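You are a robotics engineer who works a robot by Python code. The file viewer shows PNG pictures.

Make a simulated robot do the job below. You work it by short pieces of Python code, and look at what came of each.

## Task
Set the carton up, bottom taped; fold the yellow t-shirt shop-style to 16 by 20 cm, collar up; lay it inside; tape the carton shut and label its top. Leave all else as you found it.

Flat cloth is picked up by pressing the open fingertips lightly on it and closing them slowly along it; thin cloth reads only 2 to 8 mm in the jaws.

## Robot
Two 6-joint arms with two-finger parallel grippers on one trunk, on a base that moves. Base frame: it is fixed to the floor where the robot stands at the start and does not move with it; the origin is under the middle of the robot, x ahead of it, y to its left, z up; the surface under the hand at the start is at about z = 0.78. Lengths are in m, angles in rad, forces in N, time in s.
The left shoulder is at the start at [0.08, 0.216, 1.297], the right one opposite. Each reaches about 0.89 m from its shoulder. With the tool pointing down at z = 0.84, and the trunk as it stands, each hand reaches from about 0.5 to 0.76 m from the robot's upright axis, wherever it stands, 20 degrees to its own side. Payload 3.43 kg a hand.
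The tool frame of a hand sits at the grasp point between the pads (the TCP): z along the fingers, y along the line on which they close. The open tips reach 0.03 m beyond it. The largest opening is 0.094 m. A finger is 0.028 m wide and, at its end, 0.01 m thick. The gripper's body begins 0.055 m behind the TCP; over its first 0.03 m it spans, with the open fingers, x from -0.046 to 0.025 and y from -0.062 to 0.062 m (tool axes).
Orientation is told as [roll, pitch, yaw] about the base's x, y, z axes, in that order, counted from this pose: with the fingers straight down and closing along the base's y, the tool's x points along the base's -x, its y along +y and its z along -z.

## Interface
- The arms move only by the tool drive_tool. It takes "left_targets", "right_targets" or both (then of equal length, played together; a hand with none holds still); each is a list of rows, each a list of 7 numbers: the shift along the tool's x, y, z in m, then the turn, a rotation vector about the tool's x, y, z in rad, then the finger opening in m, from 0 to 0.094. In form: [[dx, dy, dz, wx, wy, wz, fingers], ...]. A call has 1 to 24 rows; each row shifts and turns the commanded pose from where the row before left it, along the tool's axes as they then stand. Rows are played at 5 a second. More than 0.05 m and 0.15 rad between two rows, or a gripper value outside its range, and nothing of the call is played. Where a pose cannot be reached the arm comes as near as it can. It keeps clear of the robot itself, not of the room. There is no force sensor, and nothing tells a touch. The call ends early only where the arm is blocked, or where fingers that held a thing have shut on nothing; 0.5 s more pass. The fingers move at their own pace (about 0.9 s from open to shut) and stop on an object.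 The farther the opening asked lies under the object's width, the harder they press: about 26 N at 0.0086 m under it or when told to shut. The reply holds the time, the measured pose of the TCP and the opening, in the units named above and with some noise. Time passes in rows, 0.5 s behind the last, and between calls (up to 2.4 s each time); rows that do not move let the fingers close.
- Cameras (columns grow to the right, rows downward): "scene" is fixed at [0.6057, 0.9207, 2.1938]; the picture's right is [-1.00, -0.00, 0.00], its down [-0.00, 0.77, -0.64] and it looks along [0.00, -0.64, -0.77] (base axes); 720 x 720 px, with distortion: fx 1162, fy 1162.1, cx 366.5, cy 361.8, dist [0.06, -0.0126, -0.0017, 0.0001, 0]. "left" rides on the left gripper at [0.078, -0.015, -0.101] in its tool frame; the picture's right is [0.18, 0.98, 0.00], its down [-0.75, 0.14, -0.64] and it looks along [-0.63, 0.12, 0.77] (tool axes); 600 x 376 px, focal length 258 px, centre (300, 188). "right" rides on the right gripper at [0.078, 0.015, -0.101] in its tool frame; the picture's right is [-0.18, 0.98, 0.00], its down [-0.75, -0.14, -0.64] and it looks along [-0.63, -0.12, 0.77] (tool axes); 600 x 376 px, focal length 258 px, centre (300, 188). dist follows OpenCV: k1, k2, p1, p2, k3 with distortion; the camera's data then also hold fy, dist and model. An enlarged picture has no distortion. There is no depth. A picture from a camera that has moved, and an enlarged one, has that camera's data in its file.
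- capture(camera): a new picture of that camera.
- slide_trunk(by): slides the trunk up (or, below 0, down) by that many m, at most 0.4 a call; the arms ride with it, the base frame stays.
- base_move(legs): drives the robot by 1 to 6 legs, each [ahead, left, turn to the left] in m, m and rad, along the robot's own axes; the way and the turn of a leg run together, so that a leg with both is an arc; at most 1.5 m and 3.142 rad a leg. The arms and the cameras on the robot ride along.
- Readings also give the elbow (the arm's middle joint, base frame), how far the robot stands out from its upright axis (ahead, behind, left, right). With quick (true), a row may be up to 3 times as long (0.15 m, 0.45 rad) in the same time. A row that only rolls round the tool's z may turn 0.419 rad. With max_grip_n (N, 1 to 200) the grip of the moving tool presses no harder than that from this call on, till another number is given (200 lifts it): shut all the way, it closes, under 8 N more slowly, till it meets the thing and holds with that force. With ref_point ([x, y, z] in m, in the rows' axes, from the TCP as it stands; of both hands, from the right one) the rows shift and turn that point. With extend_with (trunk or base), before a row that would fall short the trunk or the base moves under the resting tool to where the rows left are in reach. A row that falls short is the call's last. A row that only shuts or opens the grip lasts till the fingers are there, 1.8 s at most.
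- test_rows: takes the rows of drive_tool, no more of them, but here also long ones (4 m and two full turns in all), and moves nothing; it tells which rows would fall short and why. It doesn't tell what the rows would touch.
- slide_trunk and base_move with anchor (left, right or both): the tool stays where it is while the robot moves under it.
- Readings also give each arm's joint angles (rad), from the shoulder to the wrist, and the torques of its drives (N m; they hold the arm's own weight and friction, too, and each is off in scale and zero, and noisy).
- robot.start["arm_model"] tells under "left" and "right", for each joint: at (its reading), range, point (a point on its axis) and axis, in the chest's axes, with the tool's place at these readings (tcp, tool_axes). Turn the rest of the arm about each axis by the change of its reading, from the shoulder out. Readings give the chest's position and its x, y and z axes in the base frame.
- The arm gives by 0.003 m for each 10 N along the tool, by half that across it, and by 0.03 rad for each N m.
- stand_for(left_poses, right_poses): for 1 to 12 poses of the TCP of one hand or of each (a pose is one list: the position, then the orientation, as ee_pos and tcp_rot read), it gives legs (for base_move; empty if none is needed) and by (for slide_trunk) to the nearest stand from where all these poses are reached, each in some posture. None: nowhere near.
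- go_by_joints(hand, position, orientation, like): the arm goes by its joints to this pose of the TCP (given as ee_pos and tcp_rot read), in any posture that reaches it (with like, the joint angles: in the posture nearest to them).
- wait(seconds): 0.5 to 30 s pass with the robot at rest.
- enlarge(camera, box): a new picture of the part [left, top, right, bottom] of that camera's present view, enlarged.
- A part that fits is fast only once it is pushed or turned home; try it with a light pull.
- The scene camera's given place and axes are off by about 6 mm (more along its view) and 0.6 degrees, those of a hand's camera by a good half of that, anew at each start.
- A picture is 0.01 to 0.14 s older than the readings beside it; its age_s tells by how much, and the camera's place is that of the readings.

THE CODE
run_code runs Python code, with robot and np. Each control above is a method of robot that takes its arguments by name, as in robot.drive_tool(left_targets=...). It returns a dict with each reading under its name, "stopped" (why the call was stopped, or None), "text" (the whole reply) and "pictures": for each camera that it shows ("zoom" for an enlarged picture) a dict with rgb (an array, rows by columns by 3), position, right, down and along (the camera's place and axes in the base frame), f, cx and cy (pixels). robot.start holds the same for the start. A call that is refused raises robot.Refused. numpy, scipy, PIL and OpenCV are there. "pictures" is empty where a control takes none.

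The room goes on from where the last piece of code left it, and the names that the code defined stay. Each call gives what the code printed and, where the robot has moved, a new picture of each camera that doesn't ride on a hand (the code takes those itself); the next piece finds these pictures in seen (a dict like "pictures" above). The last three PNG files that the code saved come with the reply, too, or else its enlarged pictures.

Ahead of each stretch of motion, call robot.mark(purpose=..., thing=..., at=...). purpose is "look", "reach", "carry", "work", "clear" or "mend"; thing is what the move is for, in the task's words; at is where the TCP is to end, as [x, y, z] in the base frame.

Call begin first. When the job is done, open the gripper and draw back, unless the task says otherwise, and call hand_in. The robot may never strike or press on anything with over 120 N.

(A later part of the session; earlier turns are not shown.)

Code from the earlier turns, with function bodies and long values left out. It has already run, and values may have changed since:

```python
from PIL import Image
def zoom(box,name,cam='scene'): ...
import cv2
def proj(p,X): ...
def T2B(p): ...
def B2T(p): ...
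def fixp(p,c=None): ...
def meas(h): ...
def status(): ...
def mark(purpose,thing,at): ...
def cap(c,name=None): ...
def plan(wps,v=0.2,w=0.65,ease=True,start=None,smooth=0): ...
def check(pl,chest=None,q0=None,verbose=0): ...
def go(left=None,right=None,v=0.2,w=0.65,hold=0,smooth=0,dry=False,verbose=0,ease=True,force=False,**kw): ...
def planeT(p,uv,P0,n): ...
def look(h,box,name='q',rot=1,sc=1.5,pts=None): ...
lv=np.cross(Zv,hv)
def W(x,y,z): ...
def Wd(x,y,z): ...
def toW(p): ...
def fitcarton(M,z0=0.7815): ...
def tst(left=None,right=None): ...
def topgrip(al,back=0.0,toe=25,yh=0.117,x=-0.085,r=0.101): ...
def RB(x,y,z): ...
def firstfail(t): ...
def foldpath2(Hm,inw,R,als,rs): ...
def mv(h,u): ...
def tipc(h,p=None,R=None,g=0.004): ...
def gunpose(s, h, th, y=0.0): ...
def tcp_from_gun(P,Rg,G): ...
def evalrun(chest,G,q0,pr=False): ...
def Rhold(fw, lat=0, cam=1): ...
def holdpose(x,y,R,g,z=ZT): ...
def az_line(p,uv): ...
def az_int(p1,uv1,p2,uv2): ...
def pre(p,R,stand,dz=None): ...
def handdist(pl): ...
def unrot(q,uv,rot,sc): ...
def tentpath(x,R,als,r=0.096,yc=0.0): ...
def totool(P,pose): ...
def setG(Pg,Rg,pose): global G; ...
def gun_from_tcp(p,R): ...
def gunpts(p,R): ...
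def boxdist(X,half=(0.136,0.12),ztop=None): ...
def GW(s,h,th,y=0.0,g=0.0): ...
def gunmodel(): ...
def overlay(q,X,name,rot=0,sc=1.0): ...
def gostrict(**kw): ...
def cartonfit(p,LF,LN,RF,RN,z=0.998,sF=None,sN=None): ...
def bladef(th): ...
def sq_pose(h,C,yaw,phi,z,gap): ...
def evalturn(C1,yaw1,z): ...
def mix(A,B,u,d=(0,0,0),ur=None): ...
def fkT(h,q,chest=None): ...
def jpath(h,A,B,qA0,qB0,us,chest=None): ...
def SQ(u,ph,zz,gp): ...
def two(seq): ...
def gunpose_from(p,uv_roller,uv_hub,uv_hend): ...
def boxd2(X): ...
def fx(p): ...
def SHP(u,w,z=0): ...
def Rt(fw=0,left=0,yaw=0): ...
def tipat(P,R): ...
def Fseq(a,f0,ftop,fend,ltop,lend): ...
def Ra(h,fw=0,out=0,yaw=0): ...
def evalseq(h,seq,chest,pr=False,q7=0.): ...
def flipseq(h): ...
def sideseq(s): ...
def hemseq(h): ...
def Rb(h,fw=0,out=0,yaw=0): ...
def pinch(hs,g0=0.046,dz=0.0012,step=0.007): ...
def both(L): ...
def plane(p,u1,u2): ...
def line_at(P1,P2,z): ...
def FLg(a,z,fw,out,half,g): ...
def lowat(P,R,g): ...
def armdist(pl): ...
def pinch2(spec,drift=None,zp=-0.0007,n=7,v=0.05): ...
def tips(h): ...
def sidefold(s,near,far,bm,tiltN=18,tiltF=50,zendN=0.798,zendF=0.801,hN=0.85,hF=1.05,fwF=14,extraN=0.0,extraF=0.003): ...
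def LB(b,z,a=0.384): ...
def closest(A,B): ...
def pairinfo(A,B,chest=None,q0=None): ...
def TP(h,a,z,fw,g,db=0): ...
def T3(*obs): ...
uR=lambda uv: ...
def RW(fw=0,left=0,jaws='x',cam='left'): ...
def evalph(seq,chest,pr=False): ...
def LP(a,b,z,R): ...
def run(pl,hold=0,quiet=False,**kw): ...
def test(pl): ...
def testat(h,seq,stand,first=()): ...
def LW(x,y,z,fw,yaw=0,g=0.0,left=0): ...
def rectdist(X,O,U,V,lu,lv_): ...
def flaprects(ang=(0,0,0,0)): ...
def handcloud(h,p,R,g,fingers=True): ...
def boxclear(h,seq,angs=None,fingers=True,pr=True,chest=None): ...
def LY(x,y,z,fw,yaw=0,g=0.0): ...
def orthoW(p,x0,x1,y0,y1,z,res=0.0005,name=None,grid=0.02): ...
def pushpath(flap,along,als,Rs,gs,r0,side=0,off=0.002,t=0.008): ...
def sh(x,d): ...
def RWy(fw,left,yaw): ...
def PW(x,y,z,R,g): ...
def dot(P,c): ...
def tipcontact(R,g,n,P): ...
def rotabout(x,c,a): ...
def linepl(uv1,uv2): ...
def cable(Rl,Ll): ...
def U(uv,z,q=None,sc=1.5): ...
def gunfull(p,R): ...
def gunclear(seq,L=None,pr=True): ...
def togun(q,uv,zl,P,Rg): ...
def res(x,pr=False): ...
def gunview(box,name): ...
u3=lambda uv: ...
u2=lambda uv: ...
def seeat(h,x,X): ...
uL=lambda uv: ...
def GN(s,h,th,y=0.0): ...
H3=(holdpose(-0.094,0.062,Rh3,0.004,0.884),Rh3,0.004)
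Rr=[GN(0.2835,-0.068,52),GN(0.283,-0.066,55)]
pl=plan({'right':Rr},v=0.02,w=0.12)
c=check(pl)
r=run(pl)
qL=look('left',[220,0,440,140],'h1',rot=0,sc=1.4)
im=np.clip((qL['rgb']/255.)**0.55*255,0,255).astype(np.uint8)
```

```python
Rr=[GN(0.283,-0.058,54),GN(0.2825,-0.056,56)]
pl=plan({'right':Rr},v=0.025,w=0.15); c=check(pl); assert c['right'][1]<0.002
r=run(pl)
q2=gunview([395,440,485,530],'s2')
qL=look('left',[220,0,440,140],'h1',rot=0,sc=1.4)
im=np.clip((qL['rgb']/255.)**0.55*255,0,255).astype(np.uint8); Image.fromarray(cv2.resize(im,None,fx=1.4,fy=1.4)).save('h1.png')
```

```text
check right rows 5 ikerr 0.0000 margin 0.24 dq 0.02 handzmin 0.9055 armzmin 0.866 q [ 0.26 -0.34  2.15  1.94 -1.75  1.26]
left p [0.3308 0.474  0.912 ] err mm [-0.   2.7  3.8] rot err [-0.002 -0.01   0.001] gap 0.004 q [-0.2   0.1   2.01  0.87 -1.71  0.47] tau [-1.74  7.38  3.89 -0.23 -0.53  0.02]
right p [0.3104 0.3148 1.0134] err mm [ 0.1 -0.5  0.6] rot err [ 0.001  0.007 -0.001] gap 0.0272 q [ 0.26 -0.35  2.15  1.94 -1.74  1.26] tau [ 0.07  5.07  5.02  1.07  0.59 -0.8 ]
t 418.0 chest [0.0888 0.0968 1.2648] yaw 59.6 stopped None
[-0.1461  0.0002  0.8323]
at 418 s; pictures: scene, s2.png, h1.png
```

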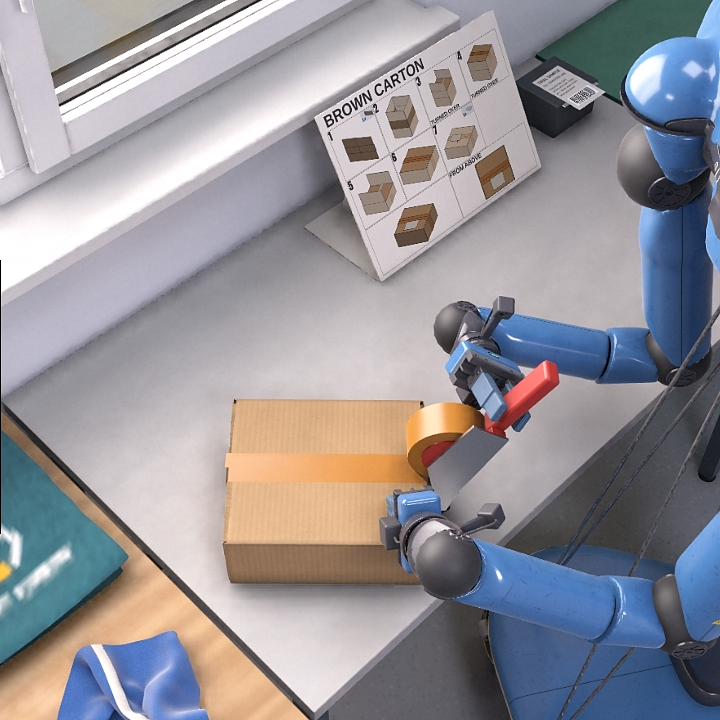

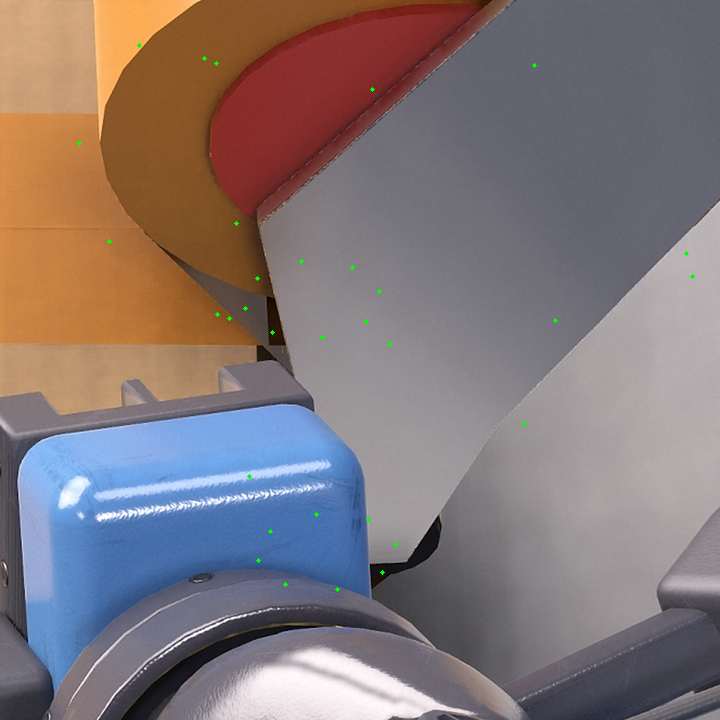

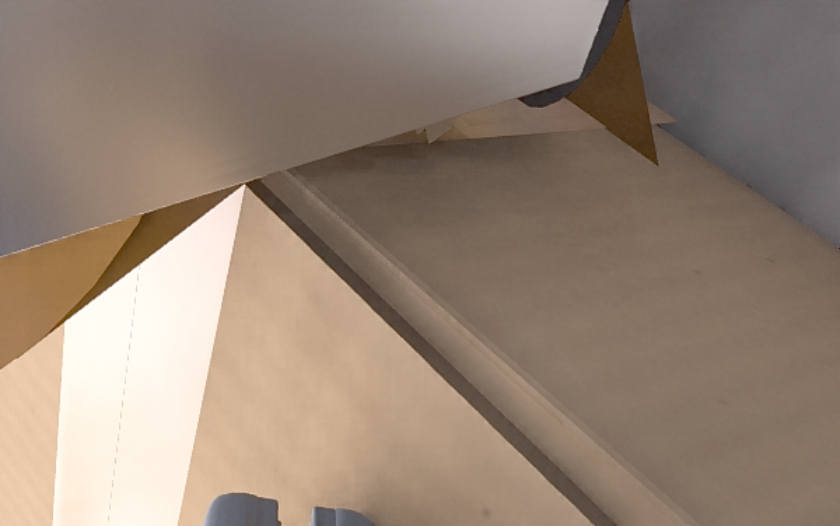

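```python
qL=look('left',[270,0,400,82],'h1',rot=0,sc=1.4)
im=np.clip((qL['rgb']/255.)**0.6*255,0,255).astype(np.uint8); im=np.ascontiguousarray(im)
for z in(0.885,0.865,0.845,0.825,0.805):
    u=proj(qL,T2B(W(-0.136,0.023,z)))[0]; cv2.circle(im,(int(u[0]),int(u[1])),2,(0,0,255),-1)
Image.fromarray(cv2.resize(im,None,fx=1.6,fy=1.6)).save('h1.png')
p2=zoom([400,440,460,500],'s2'); q2=fixp(p2)
print(U((258,345),0.888,fixp(zoom([395,440,485,530],'s3')),1))
```

```text
[-0.1328  0.0233  0.888 ]
at 418 s; pictures: h1.png, s2.png, s3.png
```

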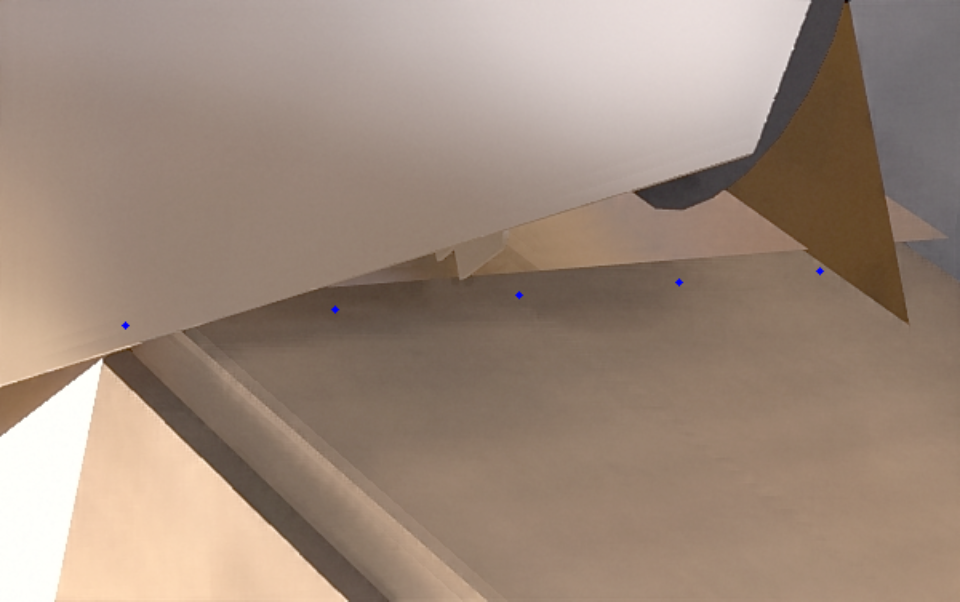

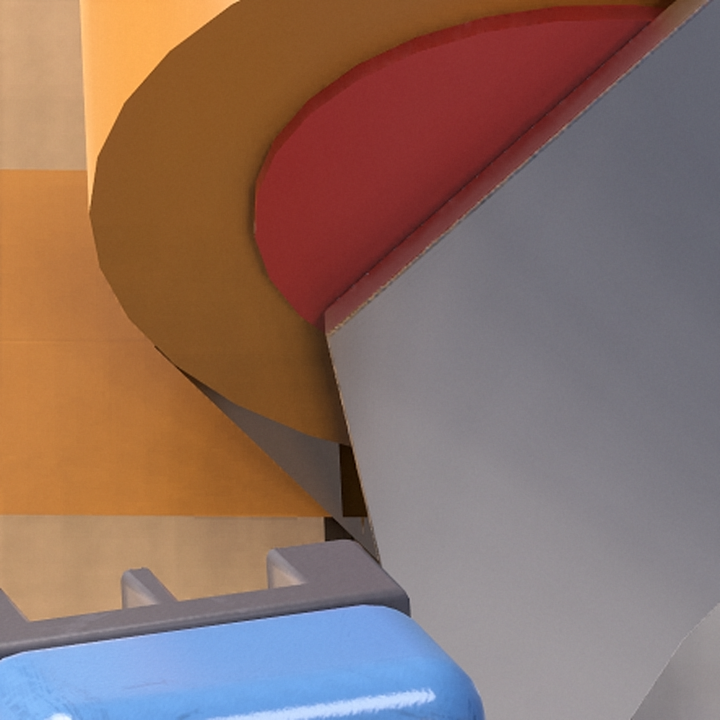

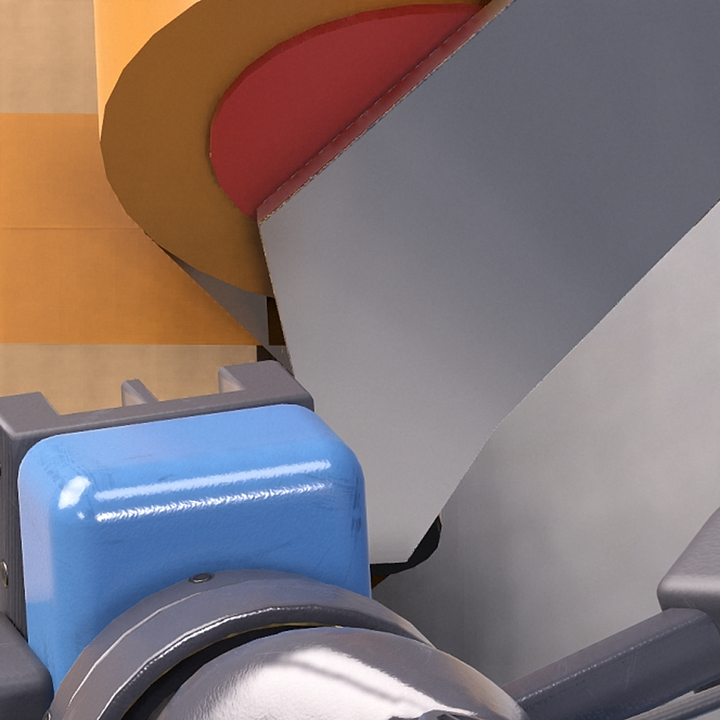

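```python
Rr=[GN(0.281,-0.058,47),GN(0.2795,-0.058,41)]
pl=plan({'right':Rr},v=0.03,w=0.35); c=check(pl); assert c['right'][1]<0.002
r=run(pl)
def wallview(name):
    q=look('left',[220,0,440,140],name,rot=0,sc=1.4)
    im=np.clip((q['rgb']/255.)**0.55*255,0,255).astype(np.uint8); Image.fromarray(cv2.resize(im,None,fx=1.4,fy=1.4)).save(name+'.png'); return q
q2=gunview([395,440,485,530],'s2'); qL=wallview('h1')
```

```text
check right rows 10 ikerr 0.0001 margin 0.14 dq 0.04 handzmin 0.8898 armzmin 0.867 q [ 0.27 -0.43  2.16  1.88 -1.86  0.93]
left p [0.3308 0.474  0.912 ] err mm [-0.   2.7  3.8] rot err [-0.002 -0.01   0.001] gap 0.004 q [-0.2   0.1   2.01  0.87 -1.71  0.47] tau [-1.44  7.14  4.07 -0.25 -0.4   0.06]
right p [0.2825 0.2844 0.9838] err mm [-0.1 -0.7  0.4] rot err [-0.002  0.005 -0.006] gap 0.0268 q [ 0.28 -0.43  2.16  1.88 -1.86  0.93] tau [-0.56  2.49  5.87  1.19  0.25 -0.9 ]
t 420.3 chest [0.0888 0.0968 1.2648] yaw 59.6 stopped None
[-0.1433 -0.001   0.8298]
at 420 s; pictures: scene, s2.png, h1.png
```

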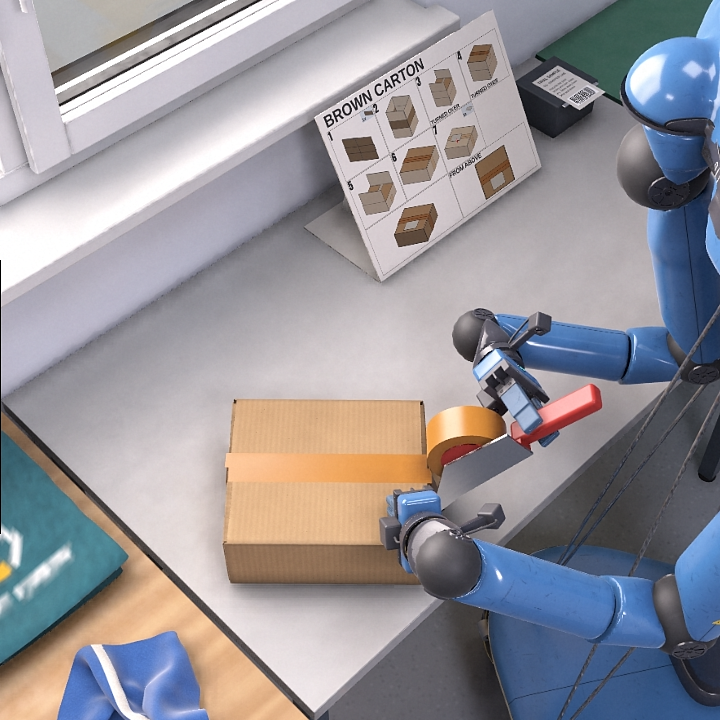

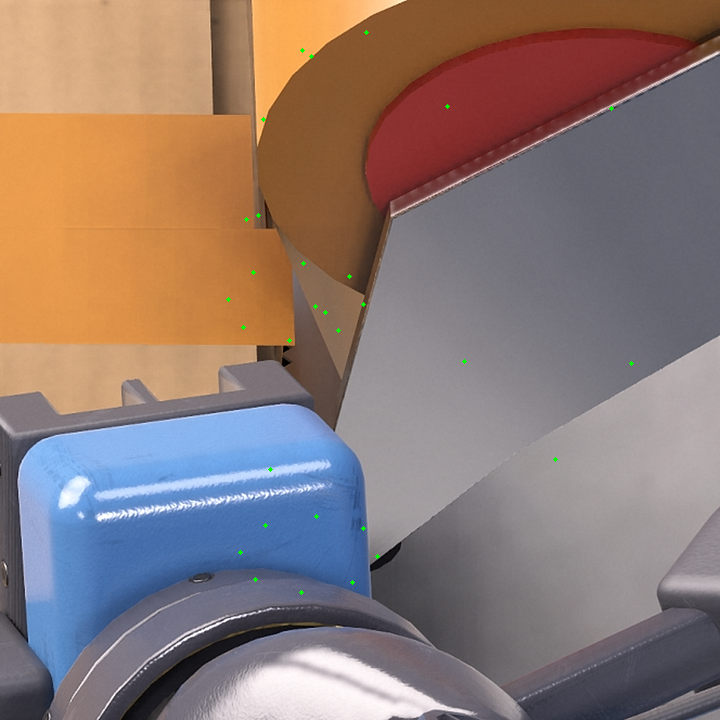

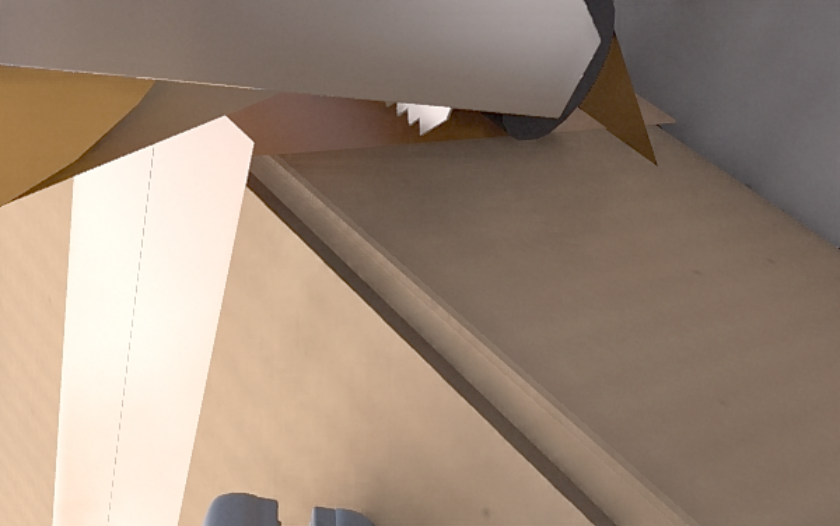

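```python
Rr=[GN(0.2795,-0.070,43),GN(0.2795,-0.069,47),GN(0.279,-0.068,50)]
pl=plan({'right':Rr},v=0.03,w=[0.2,0.2,0.1]); c=check(pl); assert c['right'][1]<0.002
r=run(pl)
q2=gunview([395,440,485,530],'s2'); qL=wallview('h1')
```

```text
check right rows 8 ikerr 0.0001 margin 0.15 dq 0.04 handzmin 0.8821 armzmin 0.869 q [ 0.27 -0.37  2.12  1.91 -1.8   1.1 ]
left p [0.3307 0.4738 0.9123] err mm [-0.1  2.5  4.1] rot err [ 0.002 -0.012  0.003] gap 0.0041 q [-0.2   0.1   2.01  0.87 -1.71  0.47] tau [-2.83  5.92  4.21  0.19 -0.76  0.03]
right p [0.2983 0.3014 0.9931] err mm [-2.  -2.9  1.9] rot err [-0.006  0.01   0.003] gap 0.027 q [ 0.27 -0.38  2.13  1.92 -1.8   1.12] tau [ 0.09  5.84  4.35  0.16  1.58 -1.34]
t 422.3 chest [0.0882 0.0954 1.2649] yaw 59.6 stopped None
[-0.147   0.0001  0.8208]
at 422 s; pictures: scene, s2.png, h1.png
```

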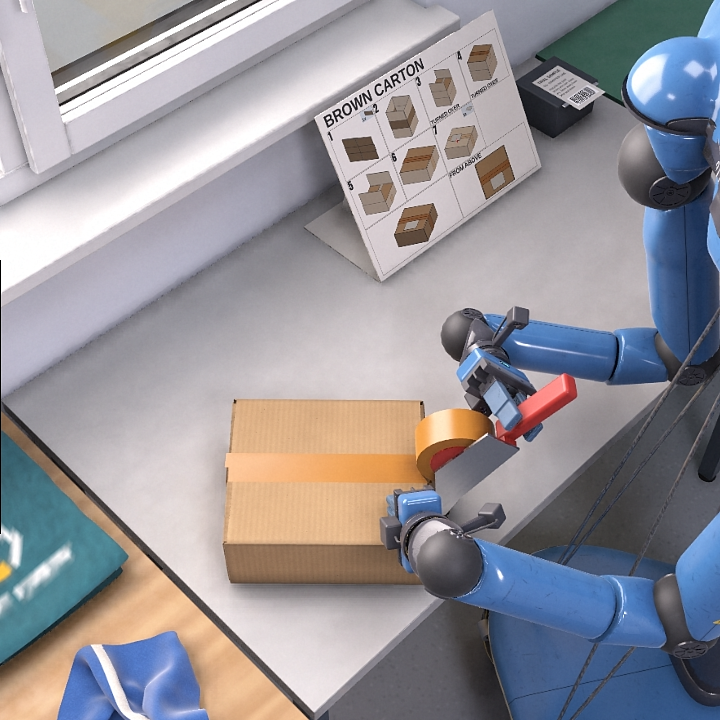

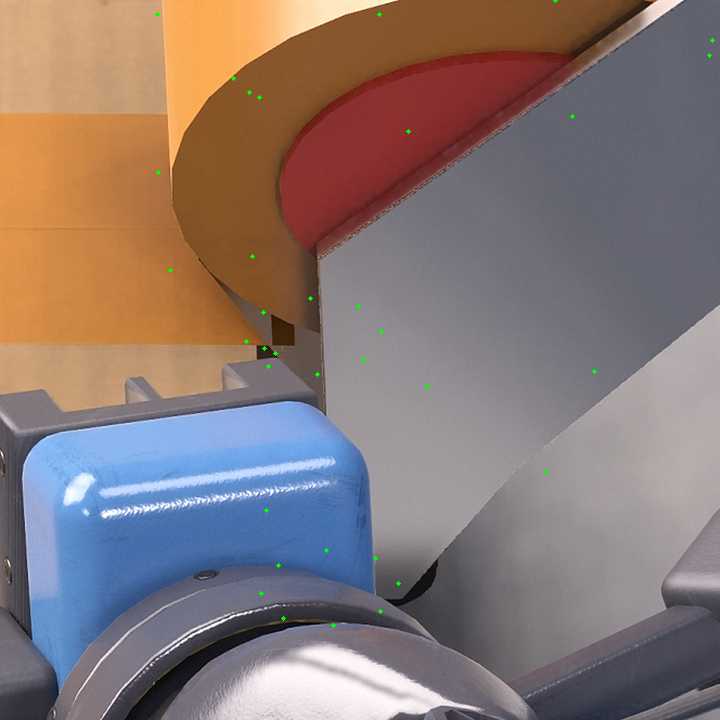

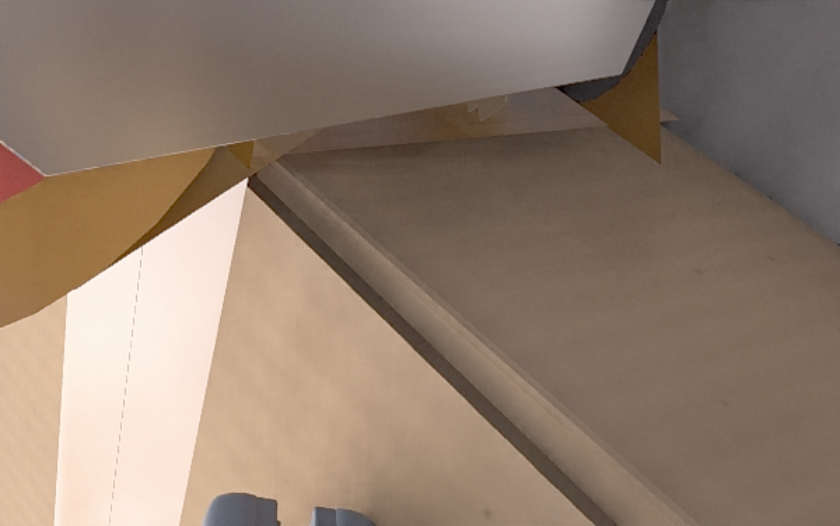

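```python
import inspect
status()
wallview('h1')
gunview([395,430,485,520],'s2')
zoom([210,370,510,670],'s3')
```

```text
left p [0.3307 0.4738 0.9123] err mm [-0.1  2.5  4.1] rot err [ 0.002 -0.012  0.003] gap 0.0041 q [-0.2   0.1   2.01  0.87 -1.71  0.47] tau [-2.83  5.92  4.21  0.19 -0.76  0.03]
right p [0.2983 0.3014 0.9931] err mm [-2.  -2.9  1.9] rot err [-0.006  0.01   0.003] gap 0.027 q [ 0.27 -0.38  2.13  1.92 -1.8   1.12] tau [ 0.09  5.84  4.35  0.16  1.58 -1.34]
t 422.3 chest [0.0882 0.0954 1.2649] yaw 59.6 stopped None
[-0.147   0.0001  0.8208]
at 422 s; pictures: h1.png, s2.png, s3.png
```

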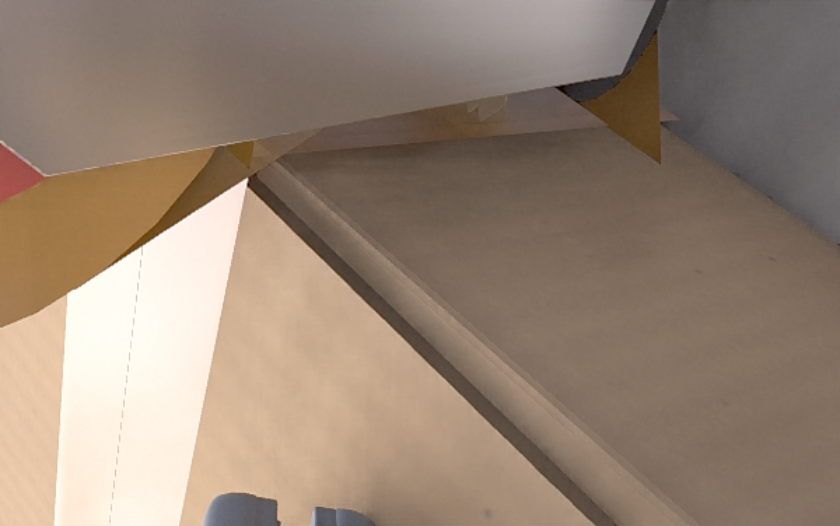

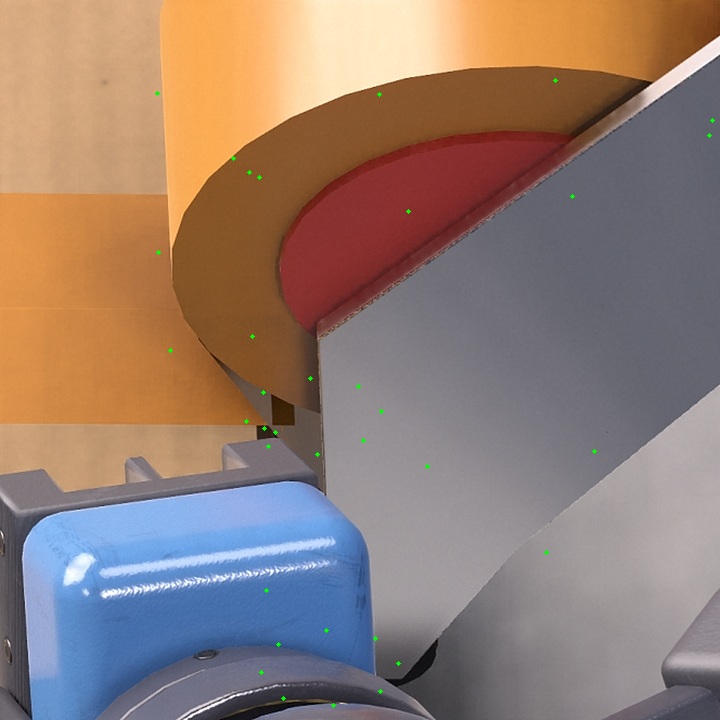

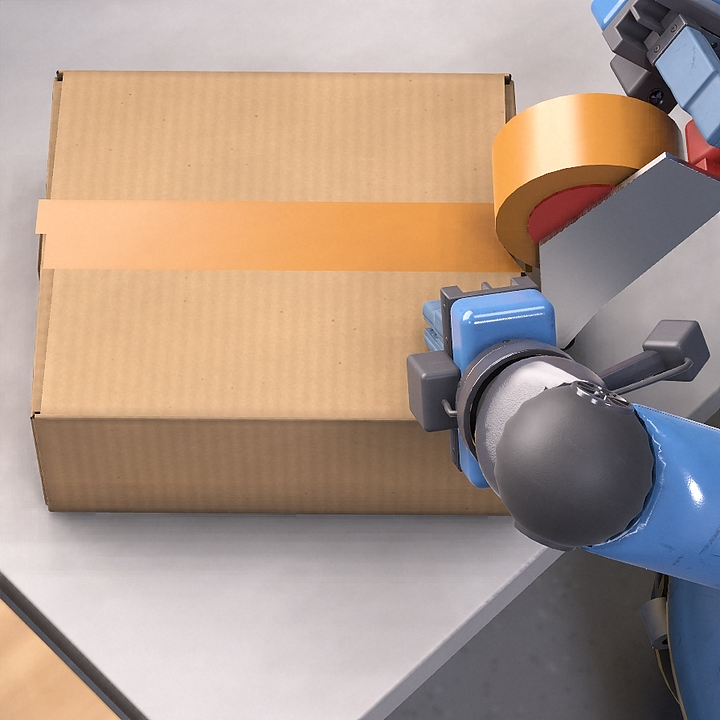

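```python
seq=[GN(0.282,-0.060,52),GN(0.280,-0.059,57),GN(0.275,-0.060,58)]
gunclear(seq)
mark('work','tape gun: cut the tape on the near wall',seq[-1][0])
r=go(right=seq,v=0.03,w=0.2,hold=2)
wallview('h1')
gunview([395,430,485,520],'s2')
P,Rg=gun_from_tcp(*meas('right')); print(toW(P), np.degrees(np.arcsin(-Rg[2,0])))
```

```text
0 roller [-0.145 -0.     0.828] zmin 0.816 box -0.006 Lhand 0.031 Larm 0.157 stay 0.136 amax 0.48 elbz 0.91 e0.000 m0.23
1 roller [-0.143 -0.     0.829] zmin 0.817 box -0.010 Lhand 0.025 Larm 0.157 stay 0.162 amax 0.49 elbz 0.91 e0.000 m0.27
2 roller [-0.138 -0.     0.828] zmin 0.816 box -0.016 Lhand 0.022 Larm 0.157 stay 0.171 amax 0.49 elbz 0.91 e0.000 m0.28
check right rows 8 ikerr 0.0001 margin 0.21 dq 0.03 handzmin 0.8970 armzmin 0.864 q [ 0.26 -0.31  2.12  1.94 -1.73  1.29]
left p [0.3306 0.4736 0.9125] err mm [-0.2  2.3  4.3] rot err [ 0.004 -0.014  0.005] gap 0.0041 q [-0.2   0.1   2.01  0.87 -1.7   0.47] tau [-2.48  4.92  4.21  0.39 -1.05  0.12]
right p [0.3163 0.3209 1.0168] err mm [-3.3 -4.6  5.2] rot err [-0.001  0.009 -0.002] gap 0.0281 q [ 0.26 -0.32  2.14  1.95 -1.72  1.31] tau [ 0.75  5.14  1.79 -1.52  1.64 -1.34]
t 424.3 chest [0.0873 0.0947 1.2649] yaw 59.6 stopped None
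[-0.1445  0.0001  0.8328]
[-0.1445  0.0001  0.8328] 58.394800556399076
at 424 s; pictures: scene, h1.png, s2.png
```

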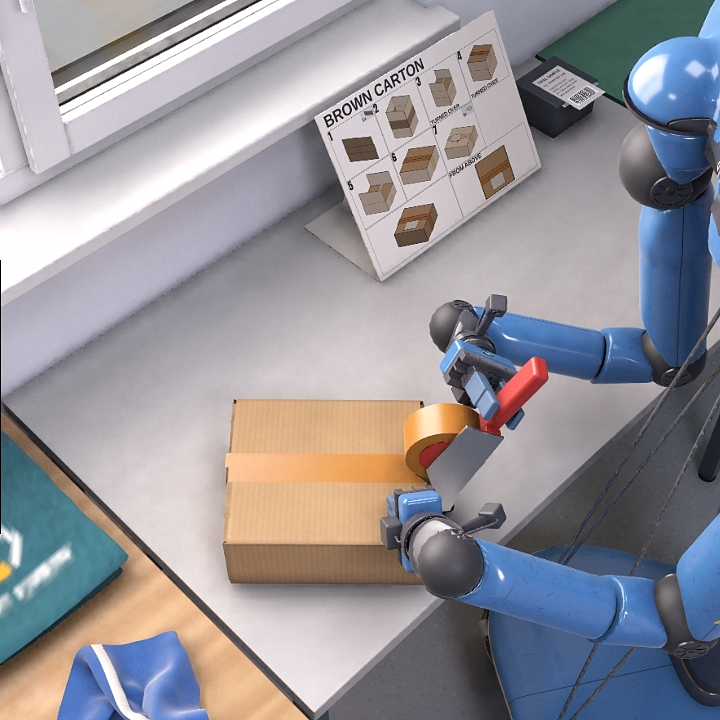

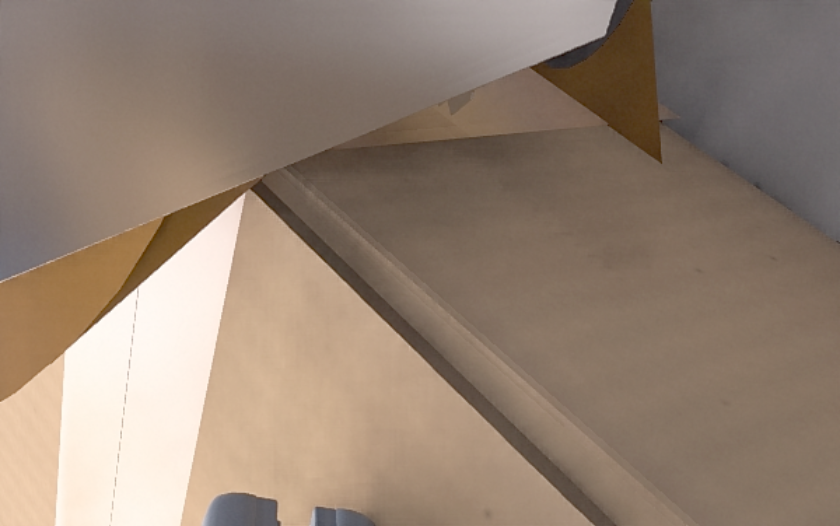

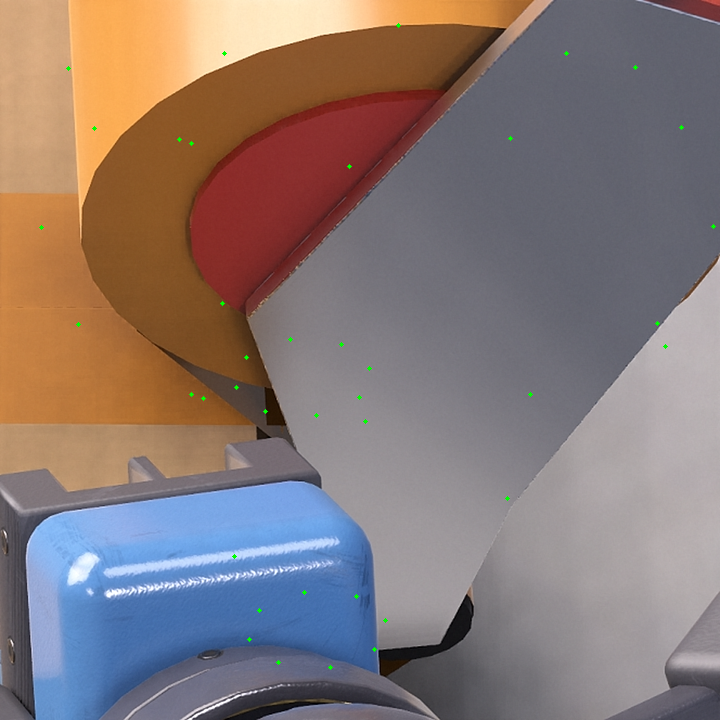

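```python
def bright(h,box,name,gam=0.55,sc=1.4,rot=0):
    q=look(h,box,name,rot=rot,sc=sc)
    im=np.clip((q['rgb']/255.)**gam*255,0,255).astype(np.uint8); Image.fromarray(cv2.resize(np.rot90(im,rot),None,fx=sc,fy=sc)).save(name+'.png'); return q
qa_=bright('left',[260,0,360,63],'h1')
qb_=bright('left',[320,0,420,63],'h2')
qs_=fixp(zoom([380,340,570,530],'s2'))
print(toW(B2T(qa_['position'])) if 'position' in qa_ else qa_.keys())
```

```text
[-0.2018  0.1309  0.975 ]
at 424 s; pictures: h1.png, h2.png, s2.png
```

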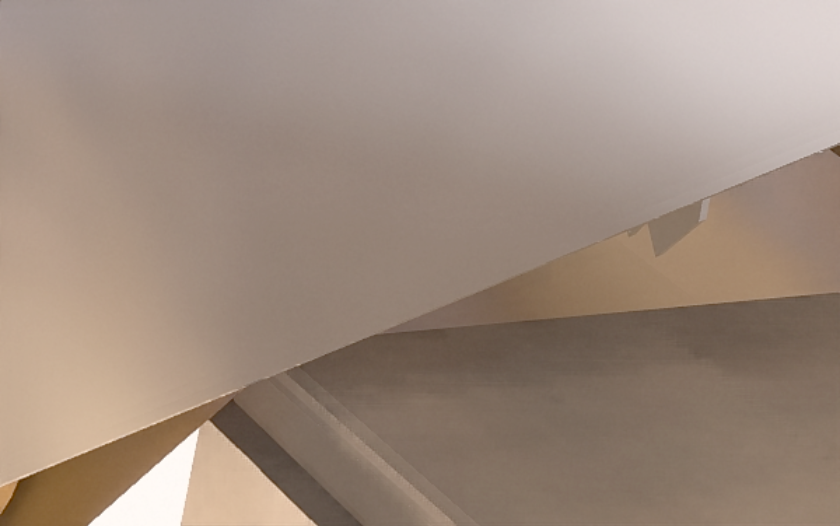

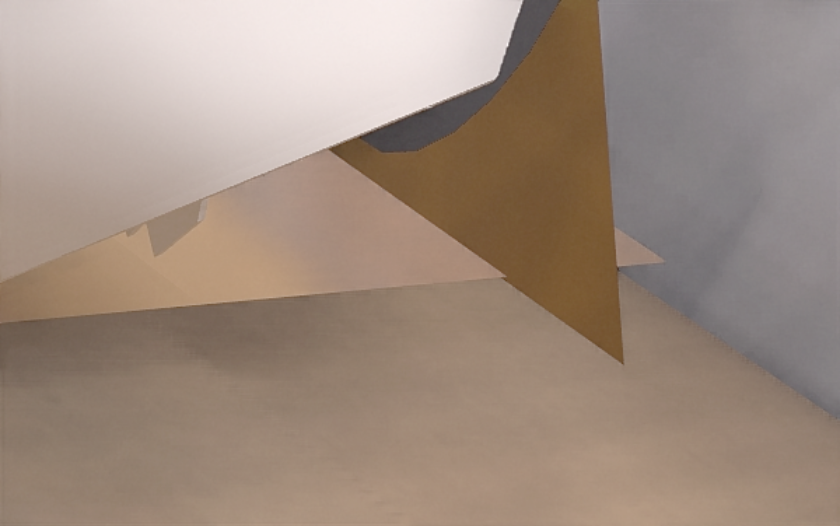

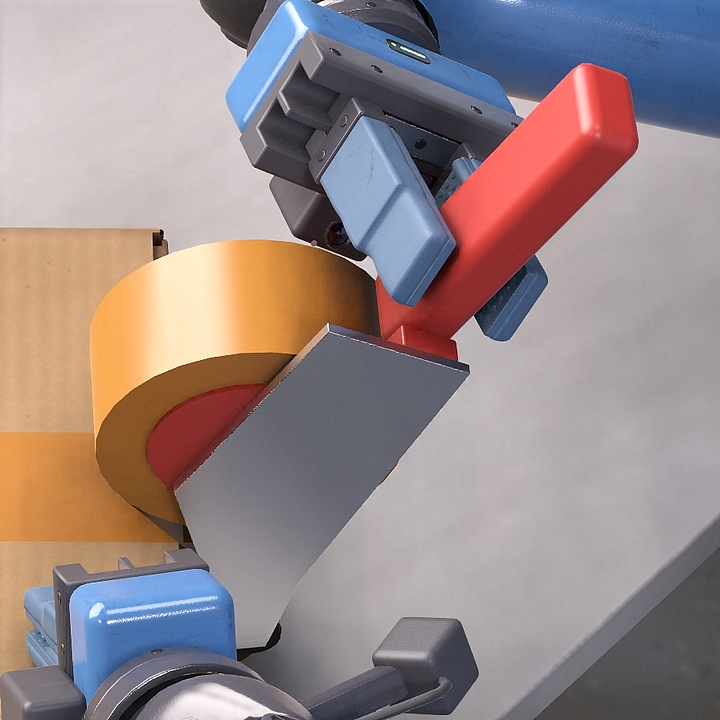

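```python
def UY(q,uv,y,sc=1.4): return toW(planeT(q,((uv[0]+0.5)/sc-0.5,(uv[1]+0.5)/sc-0.5),W(0,y,0),lv)).round(4).ravel()
print('tooth',UY(qa_,(658,255),0.024),UY(qa_,(700,222),0.024),UY(qa_,(700,203),0.024),UY(qa_,(648,224),0.024))
print('plate edge',UY(qa_,(0,483),0.028),UY(qa_,(240,389),0.028),UY(qa_,(820,152),0.028),UY(qb_,(497,78),0.028))
print('tape border on wall',UY(qa_,(380,335),0.024),UY(qa_,(838,293),0.024),UY(qb_,(505,278),0.024),UY(qb_,(663,262),0.024))
print('top tape border',UY(qa_,(200,428),0.024),UY(qa_,(182,524),0.024))
print('roller',[UY(qb_,u,0.025) for u in((360,137),(400,152),(450,135),(500,90),(555,5))])
print('strip',UY(qb_,(623,364),0.024),UY(qb_,(598,2),0.024),UY(qb_,(330,150),0.024))
print('band',UY(qa_,(232,397),0.024),UY(qa_,(90,524),0.024))
for nm,u,y in(('hubcorner',(175,490),0.028),('pl2',(330,325),0.028),('pl3',(468,372),0.028),('pl4',(272,638),0.028),('tri1',(128,503),0.024),('tri2',(183,543),0.024)): print(nm,UY(qs_,u,y,1))
```

```text
tooth [-0.1422  0.024   0.8508] [-0.1442  0.024   0.8478] [-0.1455  0.024   0.8485] [-0.1443  0.024   0.8529]
plate edge [-0.1338  0.028   0.9041] [-0.138   0.028   0.8879] [-0.1505  0.028   0.8434] [-0.1549  0.028   0.828 ]
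tape border on wall [-0.1383  0.024   0.874 ] [-0.1386  0.024   0.83  ] [-0.1387  0.024   0.81  ] [-0.139  0.024  0.789]
top tape border [-0.1333  0.024   0.887 ] [-0.1269  0.024   0.8868]
roller [array([-0.1499,  0.025 ,  0.8359]), array([-0.1488,  0.025 ,  0.8309]), array([-0.1498,  0.025 ,  0.8262]), array([-0.1527,  0.025 ,  0.8228]), array([-0.1581,  0.025 ,  0.8209])]
strip [-0.1303  0.024   0.7868] [-0.1579  0.024   0.8147] [-0.1486  0.024   0.8372]
band [-0.1351  0.024   0.885 ] [-0.1277  0.024   0.8942]
hubcorner [-0.1296  0.028   0.9271]
pl2 [-0.1774  0.028   1.0235]
pl3 [-0.2255  0.028   0.9982]
pl4 [-0.1687  0.028   0.834 ]
tri1 [-0.1137  0.024   0.9131]
tri2 [-0.1341  0.024   0.8887]
at 424 s; pictures: none, as the robot has not moved
```

```python
qw=wallview('h1')
print('now: tooth',UY(qw,(453,114),0.024),'plate',UY(qw,(0,280),0.028),UY(qw,(605,38),0.028),'roller',UY(qw,(560,68),0.025),'roll',[UY(qw,u,0.024) for u in((163,220),(130,285),(85,333),(0,400))])
print('before: tooth',UY(qw,(481,122),0.024),UY(qw,(470,116),0.024),'plate',UY(qw,(47,176),0.028),UY(qw,(620,76),0.028),'roller',[UY(qw,u,0.025) for u in((565,90),(590,101),(620,88),(648,45))],'roll',[UY(qw,u,0.024) for u in((215,150),(180,205),(115,263),(40,308))], 'band',UY(qw,(245,180),0.024))
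im=np.array(Image.open('h1.png'))
```

```text
now: tooth [-0.1423  0.024   0.8507] plate [-0.128   0.028   0.9254] [-0.1545  0.028   0.8277] roller [-0.1489  0.025   0.8313] roll [array([-0.1307,  0.024 ,  0.9001]), array([-0.1215,  0.024 ,  0.9041]), array([-0.1149,  0.024 ,  0.9106]), array([-0.1062,  0.024 ,  0.9234])]
before: tooth [-0.1408  0.024   0.8437] [-0.1419  0.024   0.8467] plate [-0.1404  0.028   0.9197] [-0.1489  0.028   0.8195] roller [array([-0.1456,  0.025 ,  0.8277]), array([-0.1436,  0.025 ,  0.8199]), array([-0.1454,  0.025 ,  0.8134]), array([-0.152 ,  0.025 ,  0.8113])] roll [array([-0.1396,  0.024 ,  0.8935]), array([-0.1325,  0.024 ,  0.8977]), array([-0.1252,  0.024 ,  0.9069]), array([-0.1201,  0.024 ,  0.9178])] band [-0.1351  0.024   0.8876]
at 424 s; pictures: h1.png
```

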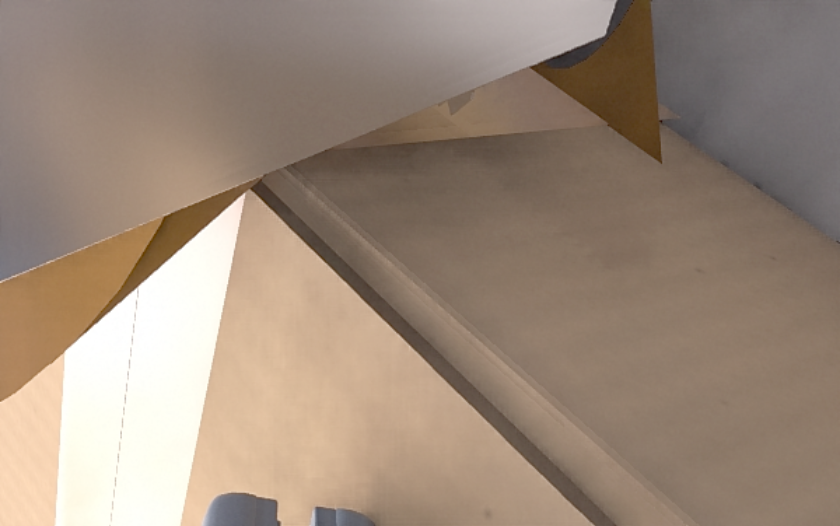

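```python
seq=[GN(0.283,-0.056,52),GN(0.280,-0.056,41)]
gunclear(seq)
mark('mend','tape gun: roller back on the near wall for the cut',seq[-1][0])
r=go(right=seq,v=0.04,w=0.3,hold=1)
qw=wallview('h1')
qb_=bright('left',[320,0,420,63],'h2')
gunview([395,430,485,520],'s2')
P,Rg=gun_from_tcp(*meas('right')); print(toW(P), np.degrees(np.arcsin(-Rg[2,0])))
```

```text
0 roller [-0.146 -0.     0.832] zmin 0.820 box -0.005 Lhand 0.033 Larm 0.157 stay 0.137 amax 0.47 elbz 0.91 e0.000 m0.23
1 roller [-0.143 -0.     0.832] zmin 0.820 box -0.007 Lhand 0.042 Larm 0.157 stay 0.091 amax 0.46 elbz 0.92 e0.000 m0.15
check right rows 9 ikerr 0.0001 margin 0.15 dq 0.05 handzmin 0.8918 armzmin 0.864 q [ 0.27 -0.42  2.16  1.88 -1.86  0.94]
left p [0.3307 0.4738 0.912 ] err mm [-0.1  2.5  3.8] rot err [-0.001 -0.01   0.001] gap 0.004 q [-0.2   0.1   2.01  0.87 -1.71  0.47] tau [-0.99  7.35  3.87 -0.33 -0.48  0.01]
right p [0.282  0.284  0.9856] err mm [-0.3 -0.7  0.2] rot err [-0.002  0.005 -0.002] gap 0.0266 q [ 0.27 -0.43  2.17  1.88 -1.86  0.94] tau [-0.36  2.25  5.73  1.17  0.23 -0.87]
t 426.5 chest [0.0888 0.0966 1.2648] yaw 59.6 stopped None
[-0.144  -0.0004  0.8316]
[-0.144  -0.0004  0.8316] 41.269977650710686
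at 427 s; pictures: scene, h1.png, h2.png, s2.png
```

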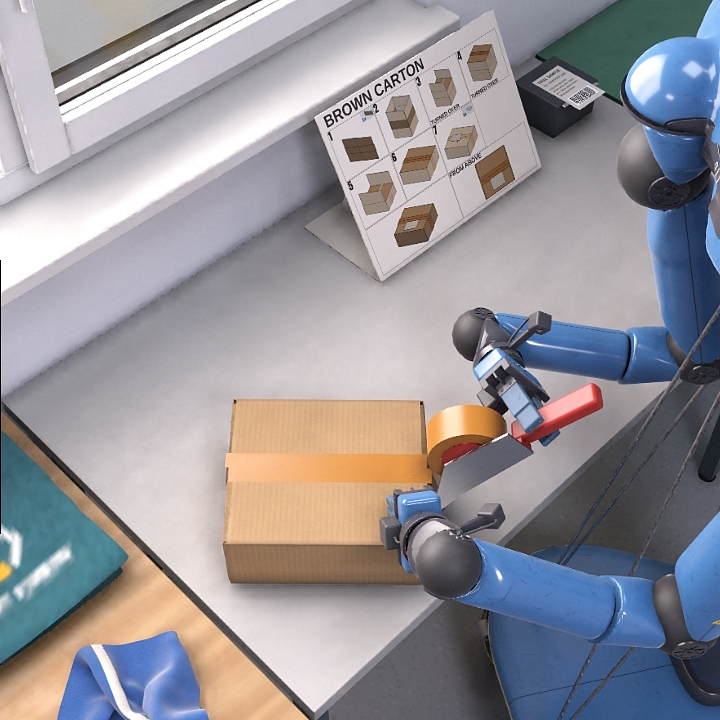

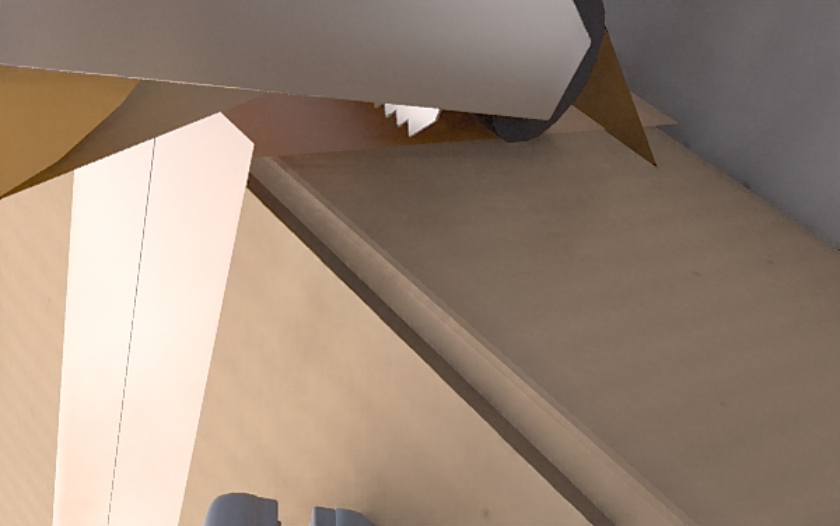

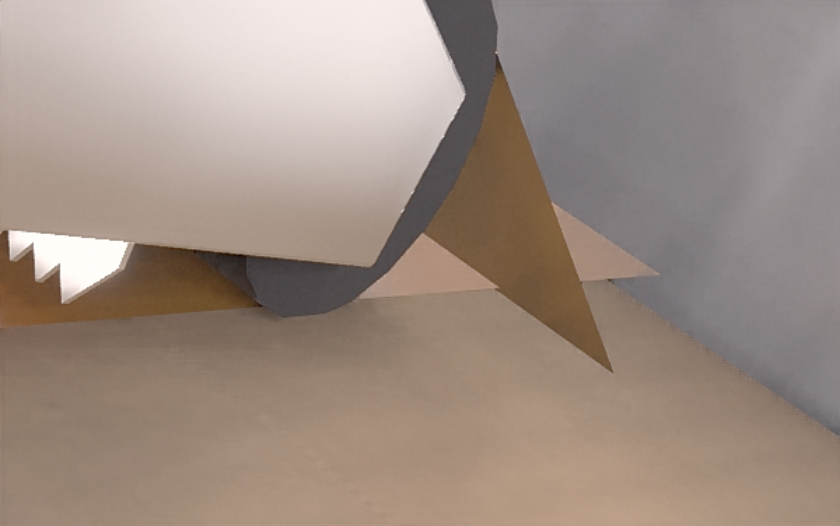

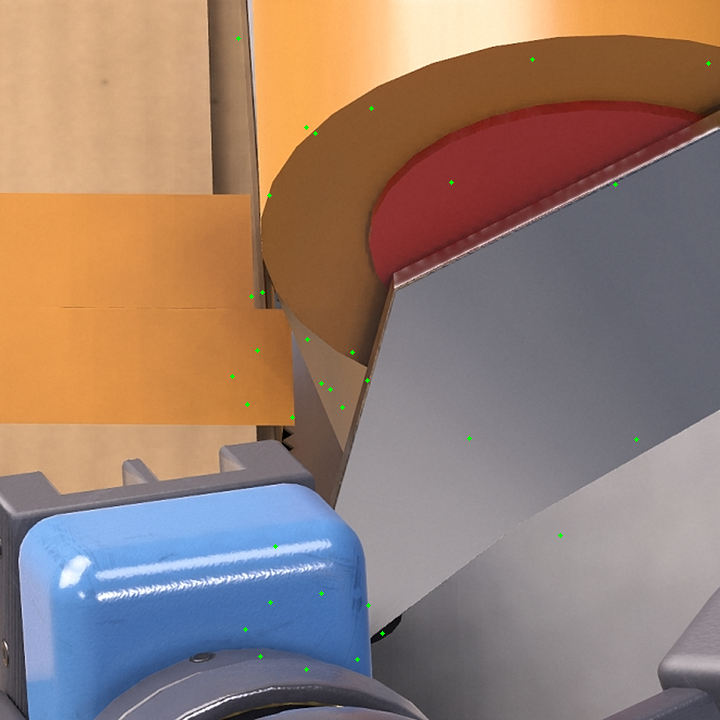

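```python
print('tooth',UY(qb_,(63,303),0.024),UY(qb_,(63,303),0.022),'plate',UY(qw,(0,65),0.028),UY(qb_,(372,267),0.028),'roller',[UY(qb_,u,0.025) for u in((248,275),(290,317),(360,300),(430,228),(495,50))],'tape',UY(qb_,(0,326),0.024),UY(qb_,(500,288),0.024))
qs_=fixp(zoom([415,465,455,505],'s2'))
qc_=cap('right') if False else None
r_=robot.capture(camera='right'); Image.fromarray(np.rot90(r_['pictures']['right']['rgb'],0)).resize((1200,752)).save('r1.png')
```

```text
tooth [-0.1399  0.024   0.8585] [-0.1388  0.022   0.8563] plate [-0.1522  0.028   0.9257] [-0.1433  0.028   0.8329] roller [array([-0.1416,  0.025 ,  0.8421]), array([-0.1384,  0.025 ,  0.8357]), array([-0.1393,  0.025 ,  0.8285]), array([-0.1442,  0.025 ,  0.824 ]), array([-0.156 ,  0.025 ,  0.8256])] tape [-0.1386  0.024   0.8637] [-0.1389  0.024   0.8103]
at 427 s; pictures: s2.png, r1.png
```

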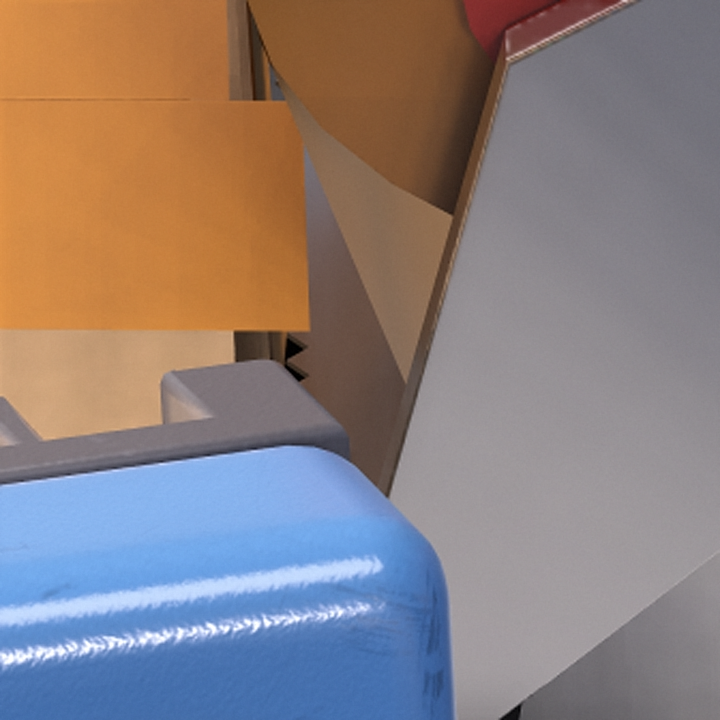

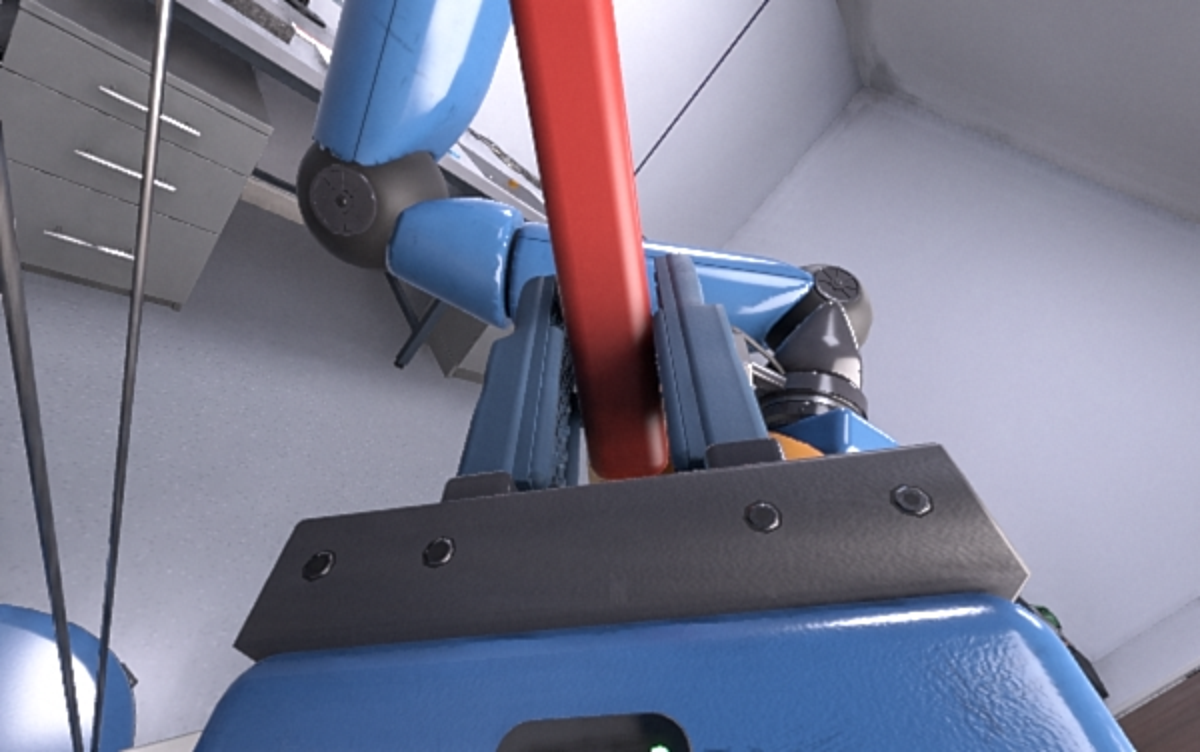

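```python
seq=[GN(0.276,-0.056,42),GN(0.276,-0.056,50)]
mark('work','tape gun: cut the tape on the near wall',seq[-1][0])
r=go(right=seq,v=0.02,w=0.2,hold=1)
qw=wallview('h1')
qb_=bright('left',[320,0,420,63],'h2')
gunview([395,430,485,520],'s2')
P,Rg=gun_from_tcp(*meas('right')); print(toW(P), np.degrees(np.arcsin(-Rg[2,0])))
```

```text
check right rows 10 ikerr 0.0000 margin 0.15 dq 0.02 handzmin 0.8923 armzmin 0.868 q [ 0.27 -0.36  2.15  1.92 -1.79  1.14]
left p [0.3307 0.4738 0.912 ] err mm [-0.1  2.5  3.8] rot err [-0.001 -0.01   0.003] gap 0.004 q [-0.2   0.1   2.01  0.87 -1.71  0.47] tau [-1.56  6.94  4.57 -0.18 -0.63  0.01]
right p [0.3017 0.3045 1.0039] err mm [-0.5 -2.1  0.7] rot err [-0.007  0.009 -0.   ] gap 0.0272 q [ 0.27 -0.37  2.16  1.92 -1.79  1.15] tau [ 0.09  4.78  5.41  1.01  0.89 -1.16]
t 428.8 chest [0.0887 0.0963 1.2648] yaw 59.6 stopped None
[-0.1424 -0.0009  0.8315]
[-0.1424 -0.0009  0.8315] 50.655447094046075
at 429 s; pictures: scene, h1.png, h2.png, s2.png
```

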